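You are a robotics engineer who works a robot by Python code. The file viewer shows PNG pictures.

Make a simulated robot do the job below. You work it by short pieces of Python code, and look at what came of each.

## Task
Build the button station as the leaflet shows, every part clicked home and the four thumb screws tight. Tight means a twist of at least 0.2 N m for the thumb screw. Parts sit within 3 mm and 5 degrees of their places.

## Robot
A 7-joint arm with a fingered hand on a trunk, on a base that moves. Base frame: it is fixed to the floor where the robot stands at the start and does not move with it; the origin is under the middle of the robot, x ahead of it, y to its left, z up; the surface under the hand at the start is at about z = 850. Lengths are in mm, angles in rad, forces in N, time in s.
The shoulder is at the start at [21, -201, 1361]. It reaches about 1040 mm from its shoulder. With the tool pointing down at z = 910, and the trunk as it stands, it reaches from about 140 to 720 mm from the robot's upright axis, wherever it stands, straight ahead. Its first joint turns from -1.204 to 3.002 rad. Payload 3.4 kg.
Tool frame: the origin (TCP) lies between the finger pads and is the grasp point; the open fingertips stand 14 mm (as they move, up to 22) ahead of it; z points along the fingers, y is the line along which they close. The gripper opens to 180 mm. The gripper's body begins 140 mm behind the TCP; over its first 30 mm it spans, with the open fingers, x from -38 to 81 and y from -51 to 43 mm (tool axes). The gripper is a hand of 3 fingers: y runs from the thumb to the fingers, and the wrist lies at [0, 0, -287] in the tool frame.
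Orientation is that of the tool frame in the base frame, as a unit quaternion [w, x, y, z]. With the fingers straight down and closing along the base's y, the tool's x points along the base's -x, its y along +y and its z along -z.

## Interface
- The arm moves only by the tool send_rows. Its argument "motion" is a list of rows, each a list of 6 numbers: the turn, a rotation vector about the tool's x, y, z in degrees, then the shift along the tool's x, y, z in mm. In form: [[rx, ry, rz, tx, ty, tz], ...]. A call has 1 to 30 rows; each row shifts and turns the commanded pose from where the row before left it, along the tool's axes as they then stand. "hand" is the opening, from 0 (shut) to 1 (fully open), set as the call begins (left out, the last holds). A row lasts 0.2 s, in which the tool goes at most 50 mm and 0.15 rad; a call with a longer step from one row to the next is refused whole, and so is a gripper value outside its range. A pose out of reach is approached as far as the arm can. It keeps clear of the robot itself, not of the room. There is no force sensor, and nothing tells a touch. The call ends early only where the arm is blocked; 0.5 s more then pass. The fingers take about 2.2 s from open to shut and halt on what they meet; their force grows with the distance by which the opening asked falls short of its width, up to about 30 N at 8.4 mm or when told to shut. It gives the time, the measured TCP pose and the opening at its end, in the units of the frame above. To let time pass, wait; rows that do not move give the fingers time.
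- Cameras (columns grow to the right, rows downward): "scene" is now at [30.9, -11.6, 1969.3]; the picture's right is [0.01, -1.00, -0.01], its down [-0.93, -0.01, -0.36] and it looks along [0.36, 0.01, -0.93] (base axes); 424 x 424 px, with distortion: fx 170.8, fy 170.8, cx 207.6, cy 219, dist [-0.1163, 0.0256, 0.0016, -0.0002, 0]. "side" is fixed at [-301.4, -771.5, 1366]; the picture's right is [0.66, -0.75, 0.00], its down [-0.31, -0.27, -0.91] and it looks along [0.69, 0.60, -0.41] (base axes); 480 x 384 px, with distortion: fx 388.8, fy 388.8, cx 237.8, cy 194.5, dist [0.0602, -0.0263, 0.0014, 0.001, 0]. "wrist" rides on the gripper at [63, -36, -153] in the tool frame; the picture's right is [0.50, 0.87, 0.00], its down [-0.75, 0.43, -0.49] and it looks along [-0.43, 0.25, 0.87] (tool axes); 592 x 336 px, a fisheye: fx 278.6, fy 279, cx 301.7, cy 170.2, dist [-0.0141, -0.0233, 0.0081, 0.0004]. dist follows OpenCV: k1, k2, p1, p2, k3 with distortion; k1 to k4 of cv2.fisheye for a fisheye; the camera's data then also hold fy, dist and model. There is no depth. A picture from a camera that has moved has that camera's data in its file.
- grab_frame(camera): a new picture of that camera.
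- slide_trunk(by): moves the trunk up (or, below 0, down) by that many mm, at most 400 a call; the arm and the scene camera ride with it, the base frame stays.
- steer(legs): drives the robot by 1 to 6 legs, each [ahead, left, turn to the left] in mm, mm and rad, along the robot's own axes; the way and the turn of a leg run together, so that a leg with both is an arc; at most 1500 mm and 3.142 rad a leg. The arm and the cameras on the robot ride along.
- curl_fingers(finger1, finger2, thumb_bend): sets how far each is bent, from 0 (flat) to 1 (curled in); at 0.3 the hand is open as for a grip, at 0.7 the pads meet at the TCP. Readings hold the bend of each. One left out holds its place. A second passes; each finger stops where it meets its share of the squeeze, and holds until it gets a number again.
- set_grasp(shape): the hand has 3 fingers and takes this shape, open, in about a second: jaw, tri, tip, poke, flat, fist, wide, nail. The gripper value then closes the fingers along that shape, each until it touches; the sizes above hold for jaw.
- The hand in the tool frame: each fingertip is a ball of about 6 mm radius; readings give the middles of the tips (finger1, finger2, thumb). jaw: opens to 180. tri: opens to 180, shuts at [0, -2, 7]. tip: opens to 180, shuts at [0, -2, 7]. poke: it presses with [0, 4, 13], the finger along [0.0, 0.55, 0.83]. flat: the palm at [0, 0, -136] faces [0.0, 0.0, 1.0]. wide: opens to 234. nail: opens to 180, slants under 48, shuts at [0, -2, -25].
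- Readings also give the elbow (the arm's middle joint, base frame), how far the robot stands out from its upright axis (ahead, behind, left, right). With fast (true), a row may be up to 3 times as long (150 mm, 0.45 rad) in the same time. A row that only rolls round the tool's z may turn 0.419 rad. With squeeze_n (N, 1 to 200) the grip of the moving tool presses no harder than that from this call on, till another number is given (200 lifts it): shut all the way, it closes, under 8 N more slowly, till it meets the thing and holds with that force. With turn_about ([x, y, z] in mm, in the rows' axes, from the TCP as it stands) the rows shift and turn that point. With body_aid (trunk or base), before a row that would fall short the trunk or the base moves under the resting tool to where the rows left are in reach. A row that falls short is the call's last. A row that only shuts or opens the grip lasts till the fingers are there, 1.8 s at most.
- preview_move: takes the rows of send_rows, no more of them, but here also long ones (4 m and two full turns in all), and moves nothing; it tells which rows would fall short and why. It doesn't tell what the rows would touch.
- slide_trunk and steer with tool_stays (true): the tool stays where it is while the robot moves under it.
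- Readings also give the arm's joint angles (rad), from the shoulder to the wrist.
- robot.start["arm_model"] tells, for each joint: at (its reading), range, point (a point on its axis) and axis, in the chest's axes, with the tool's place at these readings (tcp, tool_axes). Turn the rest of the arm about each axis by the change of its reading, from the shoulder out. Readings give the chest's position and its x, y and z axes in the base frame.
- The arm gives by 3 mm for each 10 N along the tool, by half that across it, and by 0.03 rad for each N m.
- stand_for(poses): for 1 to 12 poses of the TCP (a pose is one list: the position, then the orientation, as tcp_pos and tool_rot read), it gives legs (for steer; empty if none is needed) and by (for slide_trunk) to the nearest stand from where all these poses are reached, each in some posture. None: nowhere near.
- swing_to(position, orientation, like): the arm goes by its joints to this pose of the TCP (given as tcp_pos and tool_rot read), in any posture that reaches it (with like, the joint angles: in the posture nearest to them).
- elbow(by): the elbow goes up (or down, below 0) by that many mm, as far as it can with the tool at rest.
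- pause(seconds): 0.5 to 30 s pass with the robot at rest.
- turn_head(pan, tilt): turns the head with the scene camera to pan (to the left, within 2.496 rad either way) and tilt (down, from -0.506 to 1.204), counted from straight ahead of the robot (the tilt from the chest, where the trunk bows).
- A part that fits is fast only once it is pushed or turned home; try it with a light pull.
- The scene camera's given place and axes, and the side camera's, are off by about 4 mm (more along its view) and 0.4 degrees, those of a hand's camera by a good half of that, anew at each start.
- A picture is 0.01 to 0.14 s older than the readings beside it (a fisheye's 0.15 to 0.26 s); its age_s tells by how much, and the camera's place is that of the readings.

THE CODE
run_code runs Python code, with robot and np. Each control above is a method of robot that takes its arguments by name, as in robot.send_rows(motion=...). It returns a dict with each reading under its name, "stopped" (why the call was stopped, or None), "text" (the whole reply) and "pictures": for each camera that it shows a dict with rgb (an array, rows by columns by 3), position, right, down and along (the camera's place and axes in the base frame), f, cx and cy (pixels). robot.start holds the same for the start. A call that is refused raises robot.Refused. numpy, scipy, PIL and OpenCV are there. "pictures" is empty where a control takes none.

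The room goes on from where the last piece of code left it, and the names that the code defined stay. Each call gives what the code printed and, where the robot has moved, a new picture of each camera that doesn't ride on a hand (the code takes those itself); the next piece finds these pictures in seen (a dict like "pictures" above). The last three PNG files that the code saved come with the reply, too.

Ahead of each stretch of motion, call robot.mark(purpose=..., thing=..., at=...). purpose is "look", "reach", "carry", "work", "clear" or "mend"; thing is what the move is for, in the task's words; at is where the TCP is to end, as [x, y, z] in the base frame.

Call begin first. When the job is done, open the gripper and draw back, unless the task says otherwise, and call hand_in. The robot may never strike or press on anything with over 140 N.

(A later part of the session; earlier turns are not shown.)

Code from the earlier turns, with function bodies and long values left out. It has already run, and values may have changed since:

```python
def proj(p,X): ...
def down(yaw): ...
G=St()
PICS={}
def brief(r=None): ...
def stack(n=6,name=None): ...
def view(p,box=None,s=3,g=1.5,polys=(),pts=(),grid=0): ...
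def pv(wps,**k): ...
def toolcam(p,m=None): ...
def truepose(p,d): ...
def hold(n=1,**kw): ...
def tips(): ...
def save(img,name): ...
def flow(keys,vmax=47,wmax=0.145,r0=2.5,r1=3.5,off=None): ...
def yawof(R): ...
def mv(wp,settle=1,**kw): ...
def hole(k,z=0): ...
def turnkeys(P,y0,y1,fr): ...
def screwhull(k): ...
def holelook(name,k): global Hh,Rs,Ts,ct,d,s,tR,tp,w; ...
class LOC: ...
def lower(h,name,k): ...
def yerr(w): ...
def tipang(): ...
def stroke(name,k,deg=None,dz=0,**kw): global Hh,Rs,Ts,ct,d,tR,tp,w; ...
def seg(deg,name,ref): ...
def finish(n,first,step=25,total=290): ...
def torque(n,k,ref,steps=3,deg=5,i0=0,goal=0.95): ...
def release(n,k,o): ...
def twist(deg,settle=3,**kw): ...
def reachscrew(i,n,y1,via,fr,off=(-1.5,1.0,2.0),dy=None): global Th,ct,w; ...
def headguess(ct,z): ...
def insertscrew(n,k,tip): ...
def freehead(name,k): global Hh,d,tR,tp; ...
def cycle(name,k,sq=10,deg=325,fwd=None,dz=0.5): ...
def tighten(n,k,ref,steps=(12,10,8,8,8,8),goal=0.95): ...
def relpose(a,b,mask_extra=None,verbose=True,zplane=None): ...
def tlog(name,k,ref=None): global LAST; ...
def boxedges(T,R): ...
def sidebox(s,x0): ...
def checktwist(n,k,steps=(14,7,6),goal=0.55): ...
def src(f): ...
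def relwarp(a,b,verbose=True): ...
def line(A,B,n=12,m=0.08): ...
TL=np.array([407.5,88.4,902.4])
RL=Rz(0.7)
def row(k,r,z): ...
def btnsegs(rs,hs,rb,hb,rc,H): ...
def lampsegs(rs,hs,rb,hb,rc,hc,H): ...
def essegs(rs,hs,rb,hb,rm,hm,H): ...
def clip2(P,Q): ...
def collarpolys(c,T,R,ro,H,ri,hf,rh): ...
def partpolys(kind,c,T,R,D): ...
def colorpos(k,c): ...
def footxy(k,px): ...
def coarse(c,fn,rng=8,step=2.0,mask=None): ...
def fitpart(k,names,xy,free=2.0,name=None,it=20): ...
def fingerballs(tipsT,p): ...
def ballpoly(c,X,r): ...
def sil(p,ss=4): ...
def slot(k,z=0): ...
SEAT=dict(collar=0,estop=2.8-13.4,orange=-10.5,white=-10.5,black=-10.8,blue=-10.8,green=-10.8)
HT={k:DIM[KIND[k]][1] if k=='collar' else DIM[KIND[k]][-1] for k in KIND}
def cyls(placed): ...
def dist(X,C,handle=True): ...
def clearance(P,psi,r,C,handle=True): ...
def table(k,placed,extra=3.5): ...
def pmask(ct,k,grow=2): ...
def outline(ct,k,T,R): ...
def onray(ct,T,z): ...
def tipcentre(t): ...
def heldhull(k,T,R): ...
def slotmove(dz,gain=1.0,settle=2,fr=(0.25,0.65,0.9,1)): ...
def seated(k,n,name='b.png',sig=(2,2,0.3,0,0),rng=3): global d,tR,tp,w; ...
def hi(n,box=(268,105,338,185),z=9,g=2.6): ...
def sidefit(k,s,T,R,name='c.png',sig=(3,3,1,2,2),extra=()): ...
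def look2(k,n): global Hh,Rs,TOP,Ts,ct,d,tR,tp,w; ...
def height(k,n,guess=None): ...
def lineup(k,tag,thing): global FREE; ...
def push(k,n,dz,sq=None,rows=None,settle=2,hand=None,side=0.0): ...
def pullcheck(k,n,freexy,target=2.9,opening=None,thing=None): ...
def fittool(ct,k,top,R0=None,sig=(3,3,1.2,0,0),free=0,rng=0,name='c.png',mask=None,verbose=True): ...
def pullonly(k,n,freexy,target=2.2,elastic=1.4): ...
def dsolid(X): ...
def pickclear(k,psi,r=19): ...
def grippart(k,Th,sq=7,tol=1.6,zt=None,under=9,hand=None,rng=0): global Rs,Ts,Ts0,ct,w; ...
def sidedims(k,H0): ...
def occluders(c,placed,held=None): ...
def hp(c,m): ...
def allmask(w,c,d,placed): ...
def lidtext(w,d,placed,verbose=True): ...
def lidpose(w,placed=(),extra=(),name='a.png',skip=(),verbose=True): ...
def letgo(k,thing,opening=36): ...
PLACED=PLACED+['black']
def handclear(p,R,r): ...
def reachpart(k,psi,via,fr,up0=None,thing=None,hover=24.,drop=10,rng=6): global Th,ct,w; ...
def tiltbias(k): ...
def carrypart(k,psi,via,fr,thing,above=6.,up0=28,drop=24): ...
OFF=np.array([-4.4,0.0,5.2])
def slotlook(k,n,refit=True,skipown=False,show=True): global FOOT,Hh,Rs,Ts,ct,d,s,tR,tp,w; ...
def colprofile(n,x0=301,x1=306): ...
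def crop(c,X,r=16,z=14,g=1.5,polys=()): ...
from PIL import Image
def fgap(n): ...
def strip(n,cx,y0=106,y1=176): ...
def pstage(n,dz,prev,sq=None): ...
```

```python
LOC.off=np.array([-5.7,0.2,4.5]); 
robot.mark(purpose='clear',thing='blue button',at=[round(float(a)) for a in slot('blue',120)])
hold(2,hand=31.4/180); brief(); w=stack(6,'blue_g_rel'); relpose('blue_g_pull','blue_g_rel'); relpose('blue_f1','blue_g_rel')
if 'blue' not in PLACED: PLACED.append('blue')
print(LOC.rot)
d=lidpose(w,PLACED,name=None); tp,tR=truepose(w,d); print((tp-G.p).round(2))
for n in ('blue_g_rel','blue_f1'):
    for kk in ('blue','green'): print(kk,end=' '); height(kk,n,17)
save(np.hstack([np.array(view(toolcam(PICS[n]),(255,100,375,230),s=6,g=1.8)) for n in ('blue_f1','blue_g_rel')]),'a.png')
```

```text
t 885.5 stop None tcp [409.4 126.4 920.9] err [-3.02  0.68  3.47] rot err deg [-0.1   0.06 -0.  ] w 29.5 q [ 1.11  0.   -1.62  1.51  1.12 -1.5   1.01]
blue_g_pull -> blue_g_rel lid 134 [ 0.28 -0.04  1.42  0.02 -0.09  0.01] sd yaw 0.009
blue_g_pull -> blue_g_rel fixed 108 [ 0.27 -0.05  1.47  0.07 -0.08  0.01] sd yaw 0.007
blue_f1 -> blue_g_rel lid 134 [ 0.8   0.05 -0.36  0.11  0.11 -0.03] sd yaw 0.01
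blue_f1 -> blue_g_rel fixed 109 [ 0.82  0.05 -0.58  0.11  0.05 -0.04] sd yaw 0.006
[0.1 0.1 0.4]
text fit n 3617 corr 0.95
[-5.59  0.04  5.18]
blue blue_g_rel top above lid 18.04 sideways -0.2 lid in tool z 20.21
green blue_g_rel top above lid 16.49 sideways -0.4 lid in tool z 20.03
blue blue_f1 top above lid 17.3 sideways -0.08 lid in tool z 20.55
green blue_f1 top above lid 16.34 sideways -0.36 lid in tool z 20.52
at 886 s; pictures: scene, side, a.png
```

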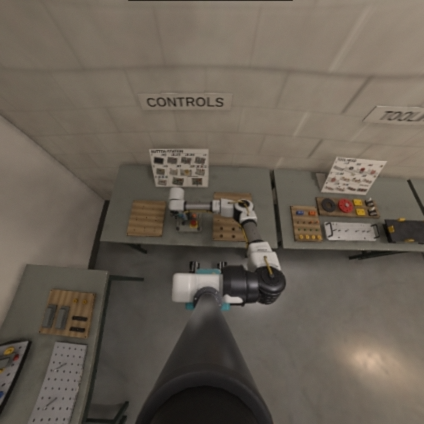

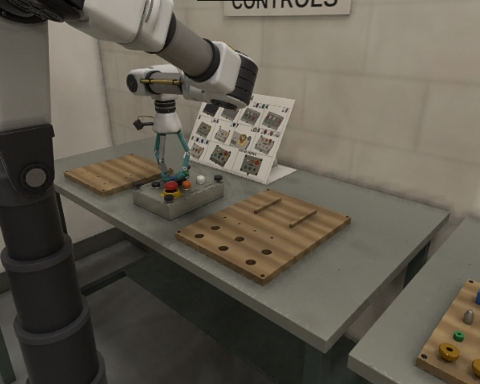

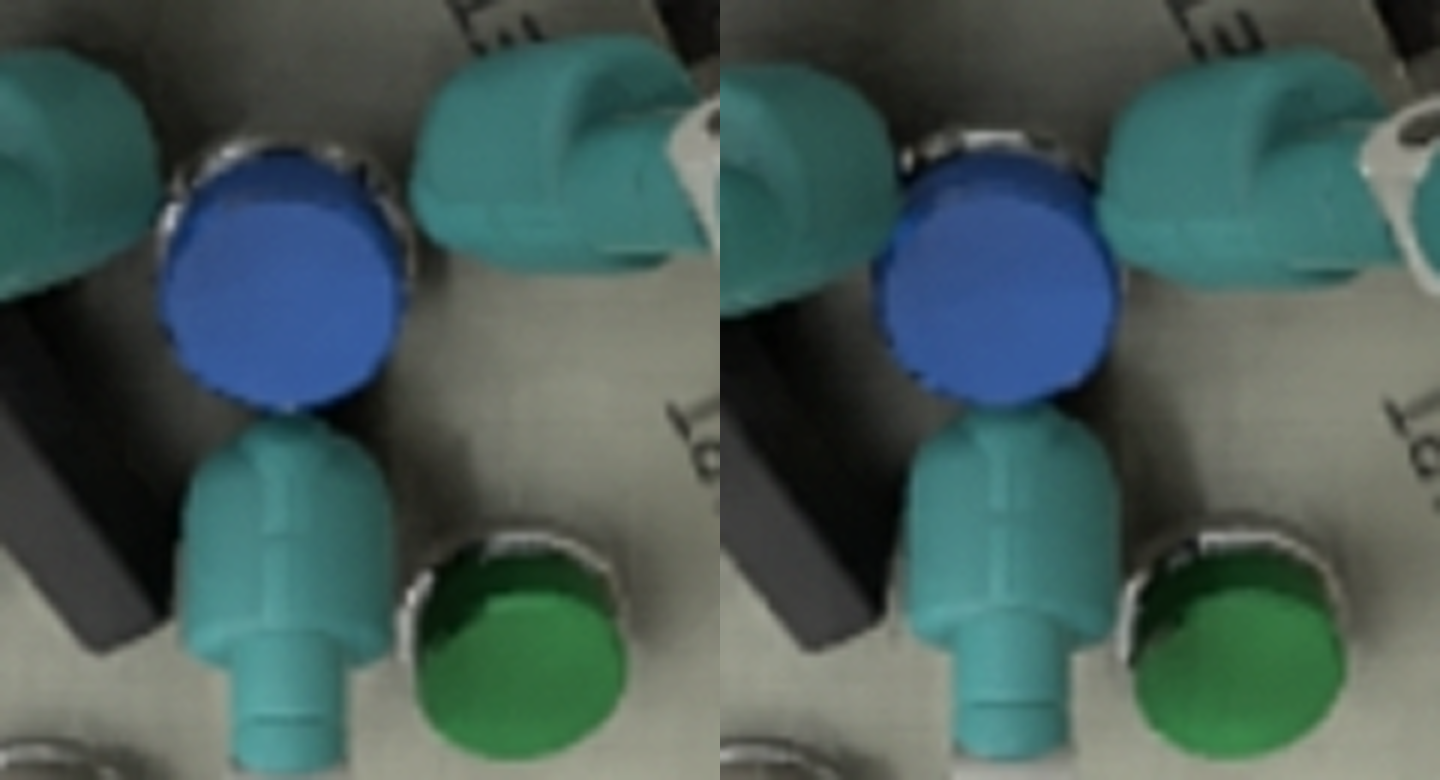

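```python
POSES={}
def picpose(n,placed):
    if n not in POSES:
        w=PICS[n]; LOC.off=np.array([-5.5,0,5.0]); LOC.rot=np.array([0.1,0.1,0.3])
        d=lidpose(w,placed,name=None,verbose=False); POSES[n]=truepose(w,d)
    return POSES[n]
def topray(k,n,placed,h=None):
    tp_,tR_=picpose(n,placed); c=toolcam(PICS[n]); h=SEAT[k]+HT[k] if h is None else h
    T0=tR_.T@(slot(k,h)-tp_); uv=proj(c,T0[None])[0]
    if not (25<uv[0]<567 and 22<uv[1]<314): return None
    m=pmask(c,k)
    if m[int(uv[1]),int(uv[0])]: return None
    T,R=fittool(c,k,T0,R0=tR_.T,sig=(2,2,0.5,0,0),name=None,verbose=False)
    o=(tp_+tR_@c['position']-TL)@RL; x=(tp_+tR_@T-TL)@RL; v=(x-o)/np.linalg.norm(x-o); return o,v
def tri(rays):
    A=sum(np.eye(3)-np.outer(v,v) for o,v in rays); b=sum((np.eye(3)-np.outer(v,v))@o for o,v in rays); X=np.linalg.solve(A,b)
    return X,[round(float(np.linalg.norm(np.cross(X-o,v))),2) for o,v in rays],np.sqrt(np.linalg.inv(A)[2,2])*0.2
ALL=['collar','estop','orange','white','black','blue','green']
for k,ns in (('black',['black_rel','blue_rel','blue_f0','blue_c1','blue_g1']),('blue',['blue_rel','green_c1','green_c2','green_rel','blue_f0','blue_f1']),('green',['green_rel','blue_f0','blue_f1','blue_g1','blue_g_rel'])):
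    rays=[r for r in (topray(k,n,ALL) for n in ns) if r is not None]
    X,res,sd=tri(rays); print(k,X.round(2),res,round(sd,2),[round(float(np.degrees(np.arccos(-v[2])))) for o,v in rays])
```

```text
black [-57.7   35.43  16.68] [0.14, 0.05, 0.04, 0.04, 0.14] 0.99 [25, 14, 12, 12, 13]
blue [ 0.09 36.04 17.02] [0.22, 0.11, 0.01, 0.09, 0.21, 0.13] 0.39 [26, 7, 7, 7, 23, 26]
green [59.2  35.98 14.64] [0.13, 0.1, 0.05, 0.11, 0.13] 0.57 [25, 36, 39, 37, 39]
at 886 s; pictures: none, as the robot has not moved
```

```python
ct=toolcam(PICS['blue_g_rel'])
for P,ps in (((400,-110,1010),-60),((380,-120,1020),-45),((380,-130,1020),-30),((360,-130,1030),-20),((400,-150,1020),-15),((400,-130,1030),0)):
    R=down(ps); P=np.array(P,float); out=[]
    for X in [slot(k,17) for k in ('black','blue','green','estop','white')]+[np.r_[hole(k)[:2],922] for k in 'ABCD']:
        T=R.T@(X-P); out.append(tuple(int(a) for a in proj(ct,T[None])[0]))
    v=R.T@(slot('blue',17)-P)-ct['position']
    print(P,ps,out,'angle',round(np.degrees(np.arccos(v[2]/np.linalg.norm(v)))),'dist',round(np.linalg.norm(v)))
print(G.p)
```

```text
[ 400. -110. 1010.] -60 [(483, -31), (504, 20), (518, 69), (430, -13), (473, 93), (376, -39), (489, -70), (456, 141), (543, 90)] angle 41 dist 322
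[ 380. -120. 1020.] -45 [(510, 39), (513, 88), (512, 133), (461, 43), (468, 145), (423, 7), (527, 6), (442, 183), (529, 155)] angle 44 dist 353
[ 380. -130. 1020.] -30 [(518, 95), (508, 139), (496, 179), (474, 87), (454, 181), (451, 45), (542, 69), (421, 211), (506, 204)] angle 47 dist 373
[ 360. -130. 1030.] -20 [(501, 140), (484, 179), (467, 214), (460, 128), (426, 210), (446, 87), (529, 120), (392, 233), (473, 237)] angle 48 dist 394
[ 400. -150. 1020.] -15 [(521, 136), (502, 175), (482, 210), (486, 118), (445, 202), (477, 75), (547, 119), (408, 223), (484, 235)] angle 50 dist 395
[ 400. -130. 1030.] 0 [(487, 174), (461, 207), (434, 236), (457, 149), (399, 219), (458, 105), (517, 165), (359, 232), (432, 261)] angle 49 dist 399
[412.42 125.72 917.43]
at 886 s; pictures: none, as the robot has not moved
```

```python
PE=np.array([335,-95,1040.]); pse=-58
R=down(pse); print([tuple(int(a) for a in proj(ct,(R.T@(X-PE))[None])[0]) for X in [slot(k,17) for k in ('black','blue','green','estop','white')]+[np.r_[hole(k)[:2],922] for k in 'ABCD']])
p0=G.p.copy(); R0_=G.R.copy()
wp=flow(turnkeys([p0,p0+[0,0,60],np.array([395,70,1018.]),PE],yawof(G.R),pse,(0,0,0.4,1)),vmax=42,wmax=0.14,r0=2.5,r1=4)
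print(np.array([p for p,R in wp]).round(0)); t=pv(wp,v=50,w=0.15)
i0=next(i for i,(p,R) in enumerate(wp) if p[2]-p0[2]>45)+1; print(i0,[round(float(handclear(p+OFF,R,15 if i<i0 else 60))) for i,(p,R) in enumerate(wp)])
if 'every row' in t:
    robot.mark(purpose='clear',thing='button station',at=[round(float(a)) for a in PE])
    mv(wp[:i0],settle=0); mv(wp[i0:],settle=3,hand=1.0); tips()
    w=stack(8,'final'); save(view(w,s=2.4),'a.png')
```

```text
[(482, 34), (495, 80), (503, 121), (433, 54), (460, 144), (389, 32), (494, -5), (442, 183), (525, 137)]
[[ 412.  126.  925.]
 [ 412.  126.  950.]
 [ 411.  122.  987.]
 [ 402.   91. 1010.]
 [ 390.   55. 1022.]
 [ 377.   18. 1030.]
 [ 363.  -20. 1036.]
 [ 351.  -53. 1039.]
 [ 342.  -76. 1040.]
 [ 337.  -90. 1040.]
 [ 335.  -95. 1040.]]
11 every row is in reach
fingertips at the last pose, as now bent (base frame): [[332.0, -76.0, 1037.0], [351.0, -103.0, 1036.0], [316.0, -105.0, 1038.0]]
3 [2, 22, 56, 63, 79, 87, 89, 93, 99, 106, 108]
t 886.7 stop None tcp [409.3 122.9 989.2] err [-2.12  0.49  2.11] rot err deg [-0.1   0.06  0.1 ] w 30.5 q [ 1.2   0.03 -1.55  1.62  1.2  -1.59  1.06]
t 889.0 stop None tcp [ 332.9  -92.9 1043.5] err [-2.1  2.1  3.5] rot err deg [0.07 0.36 0.36] w 179.8 q [ 1.18  0.62 -1.47  2.31  1.25 -1.69  1.09]
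t 889.0 w 179.8 tips [[83.8, 48.2, 8.1], [-84.6, 47.9, 8.7], [-0.7, -96.0, 7.9]]
at 889 s; pictures: scene, side, a.png
```

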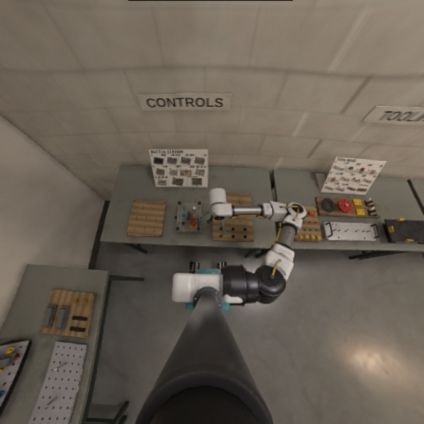

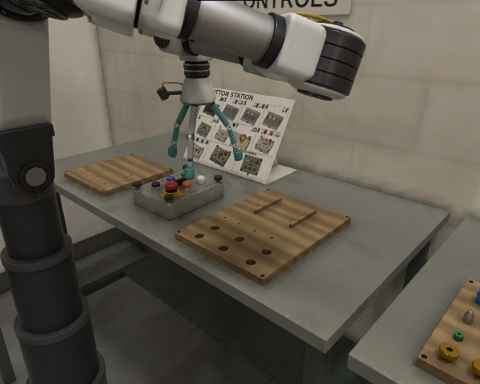

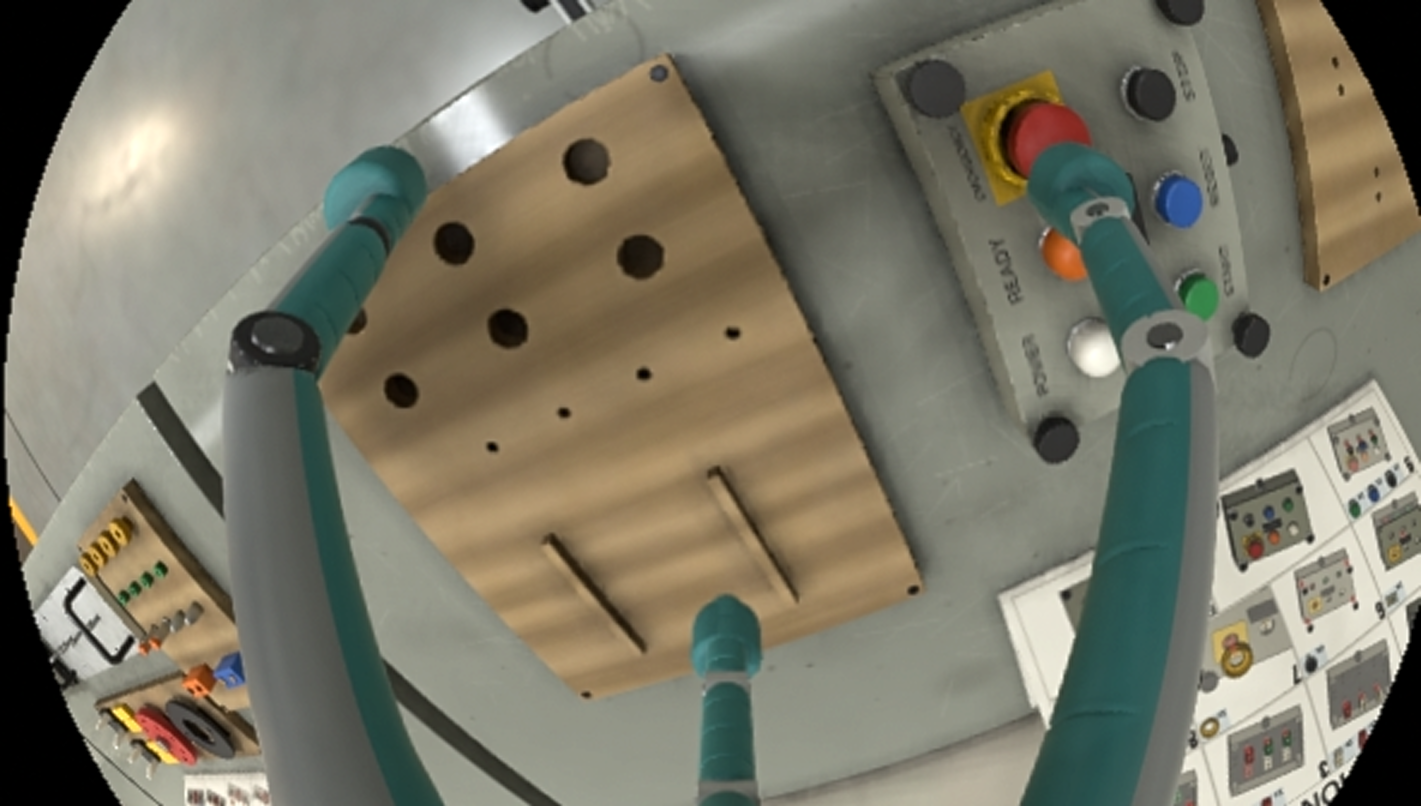

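```python
try:
    for k,ns in (('black',['black_rel','blue_rel','blue_f0','blue_c1','blue_g1','final']),('blue',['blue_rel','green_c1','green_c2','green_rel','blue_f0','final']),('green',['green_rel','blue_f0','blue_f1','blue_g1','final'])):
        rays=[r for r in (topray(k,n,ALL) for n in ns) if r is not None]
        X,res,sd=tri(rays); print(k,X.round(2),res,round(sd,2),[round(float(np.degrees(np.arccos(-v[2])))) for o,v in rays])
        o,v=rays[-1]; s0=(slot(k)-TL)@RL; t_=((s0-o)[:2]@v[:2])/(v[:2]@v[:2]); print('   on its axis',(o+t_*v).round(2))
    print(POSES['final'][0]-G.p)
except Exception as e: print('err',e)
save(view(toolcam(PICS['final']),(355,0,545,205),s=6,g=1.5),'a.png')
sd=np.mean([robot.grab_frame(camera='side')['pictures']['side']['rgb'].astype(float) for i in range(6)],0).astype(np.uint8)
Image.fromarray(sd[140:240,110:250]).resize((1400,1000),Image.LANCZOS).save('b.png')
sc=np.mean([robot.grab_frame(camera='scene')['pictures']['scene']['rgb'].astype(float) for i in range(6)],0).astype(np.uint8)
Image.fromarray(sc[140:265,95:290]).resize((1365,875),Image.LANCZOS).save('c.png')
```

```text
black [-57.72  35.48  16.88] [0.13, 0.05, 0.05, 0.03, 0.15, 0.04] 0.26 [25, 14, 12, 12, 13, 36]
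   on its axis [-57.58  35.9   16.28]
blue [ 0.24 35.97 16.06] [0.13, 0.25, 0.15, 0.1, 0.37, 0.28] 0.28 [26, 7, 7, 7, 23, 40]
   on its axis [ 0.18 35.86 15.76]
green [58.33 36.23 15.75] [0.51, 0.04, 0.02, 0.08, 0.45] 0.28 [25, 36, 39, 37, 44]
   on its axis [57.66 36.15 16.04]
[-2.31 -0.51  4.34]
at 889 s; pictures: a.png, b.png, c.png
```

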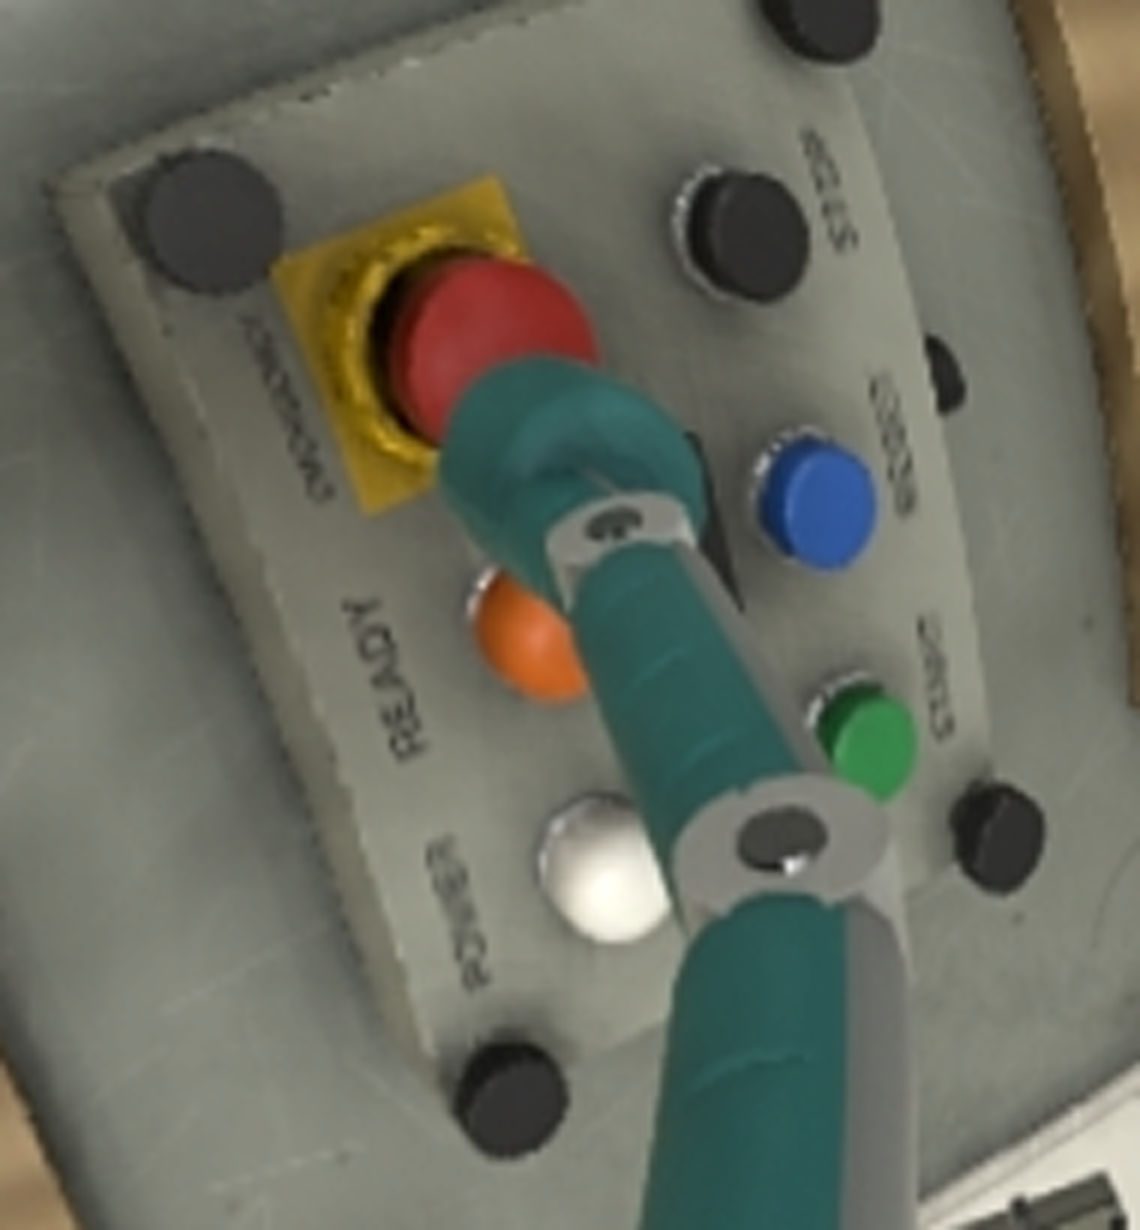

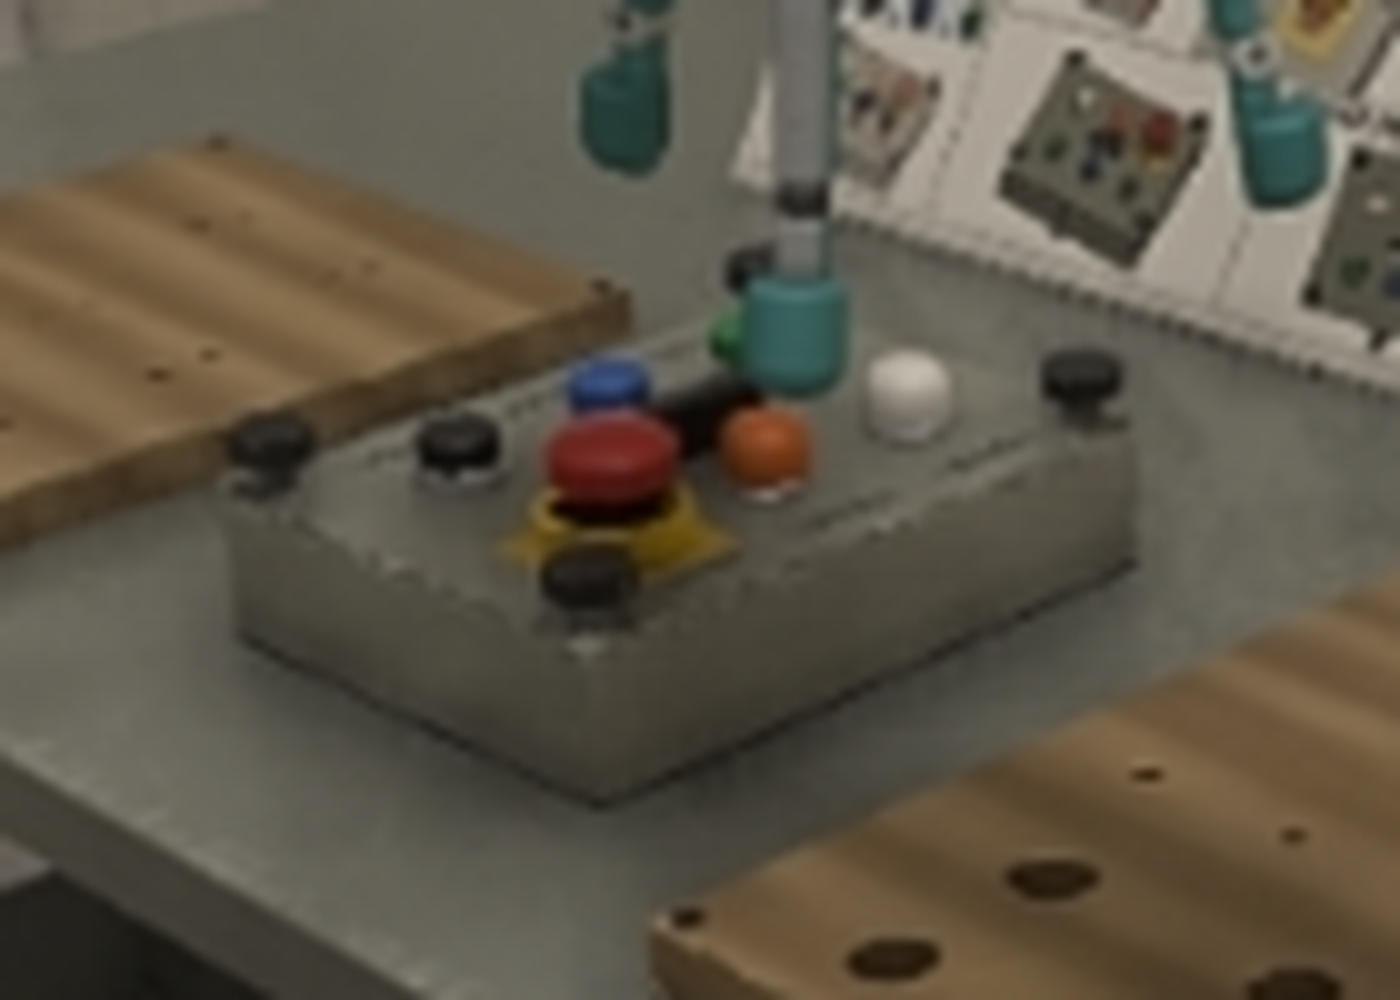

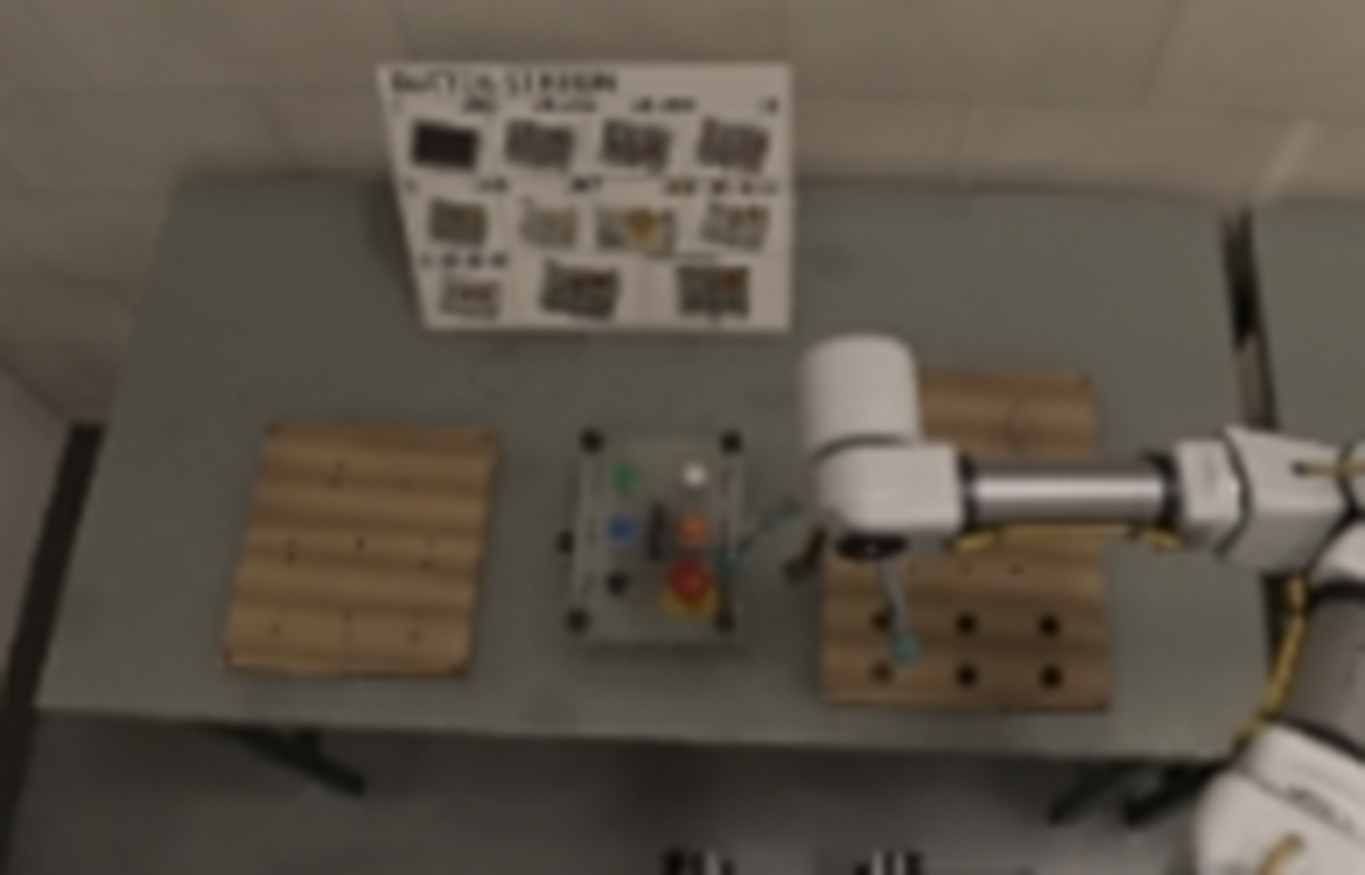

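Request:
hand_in()

```text
Handed in.
```

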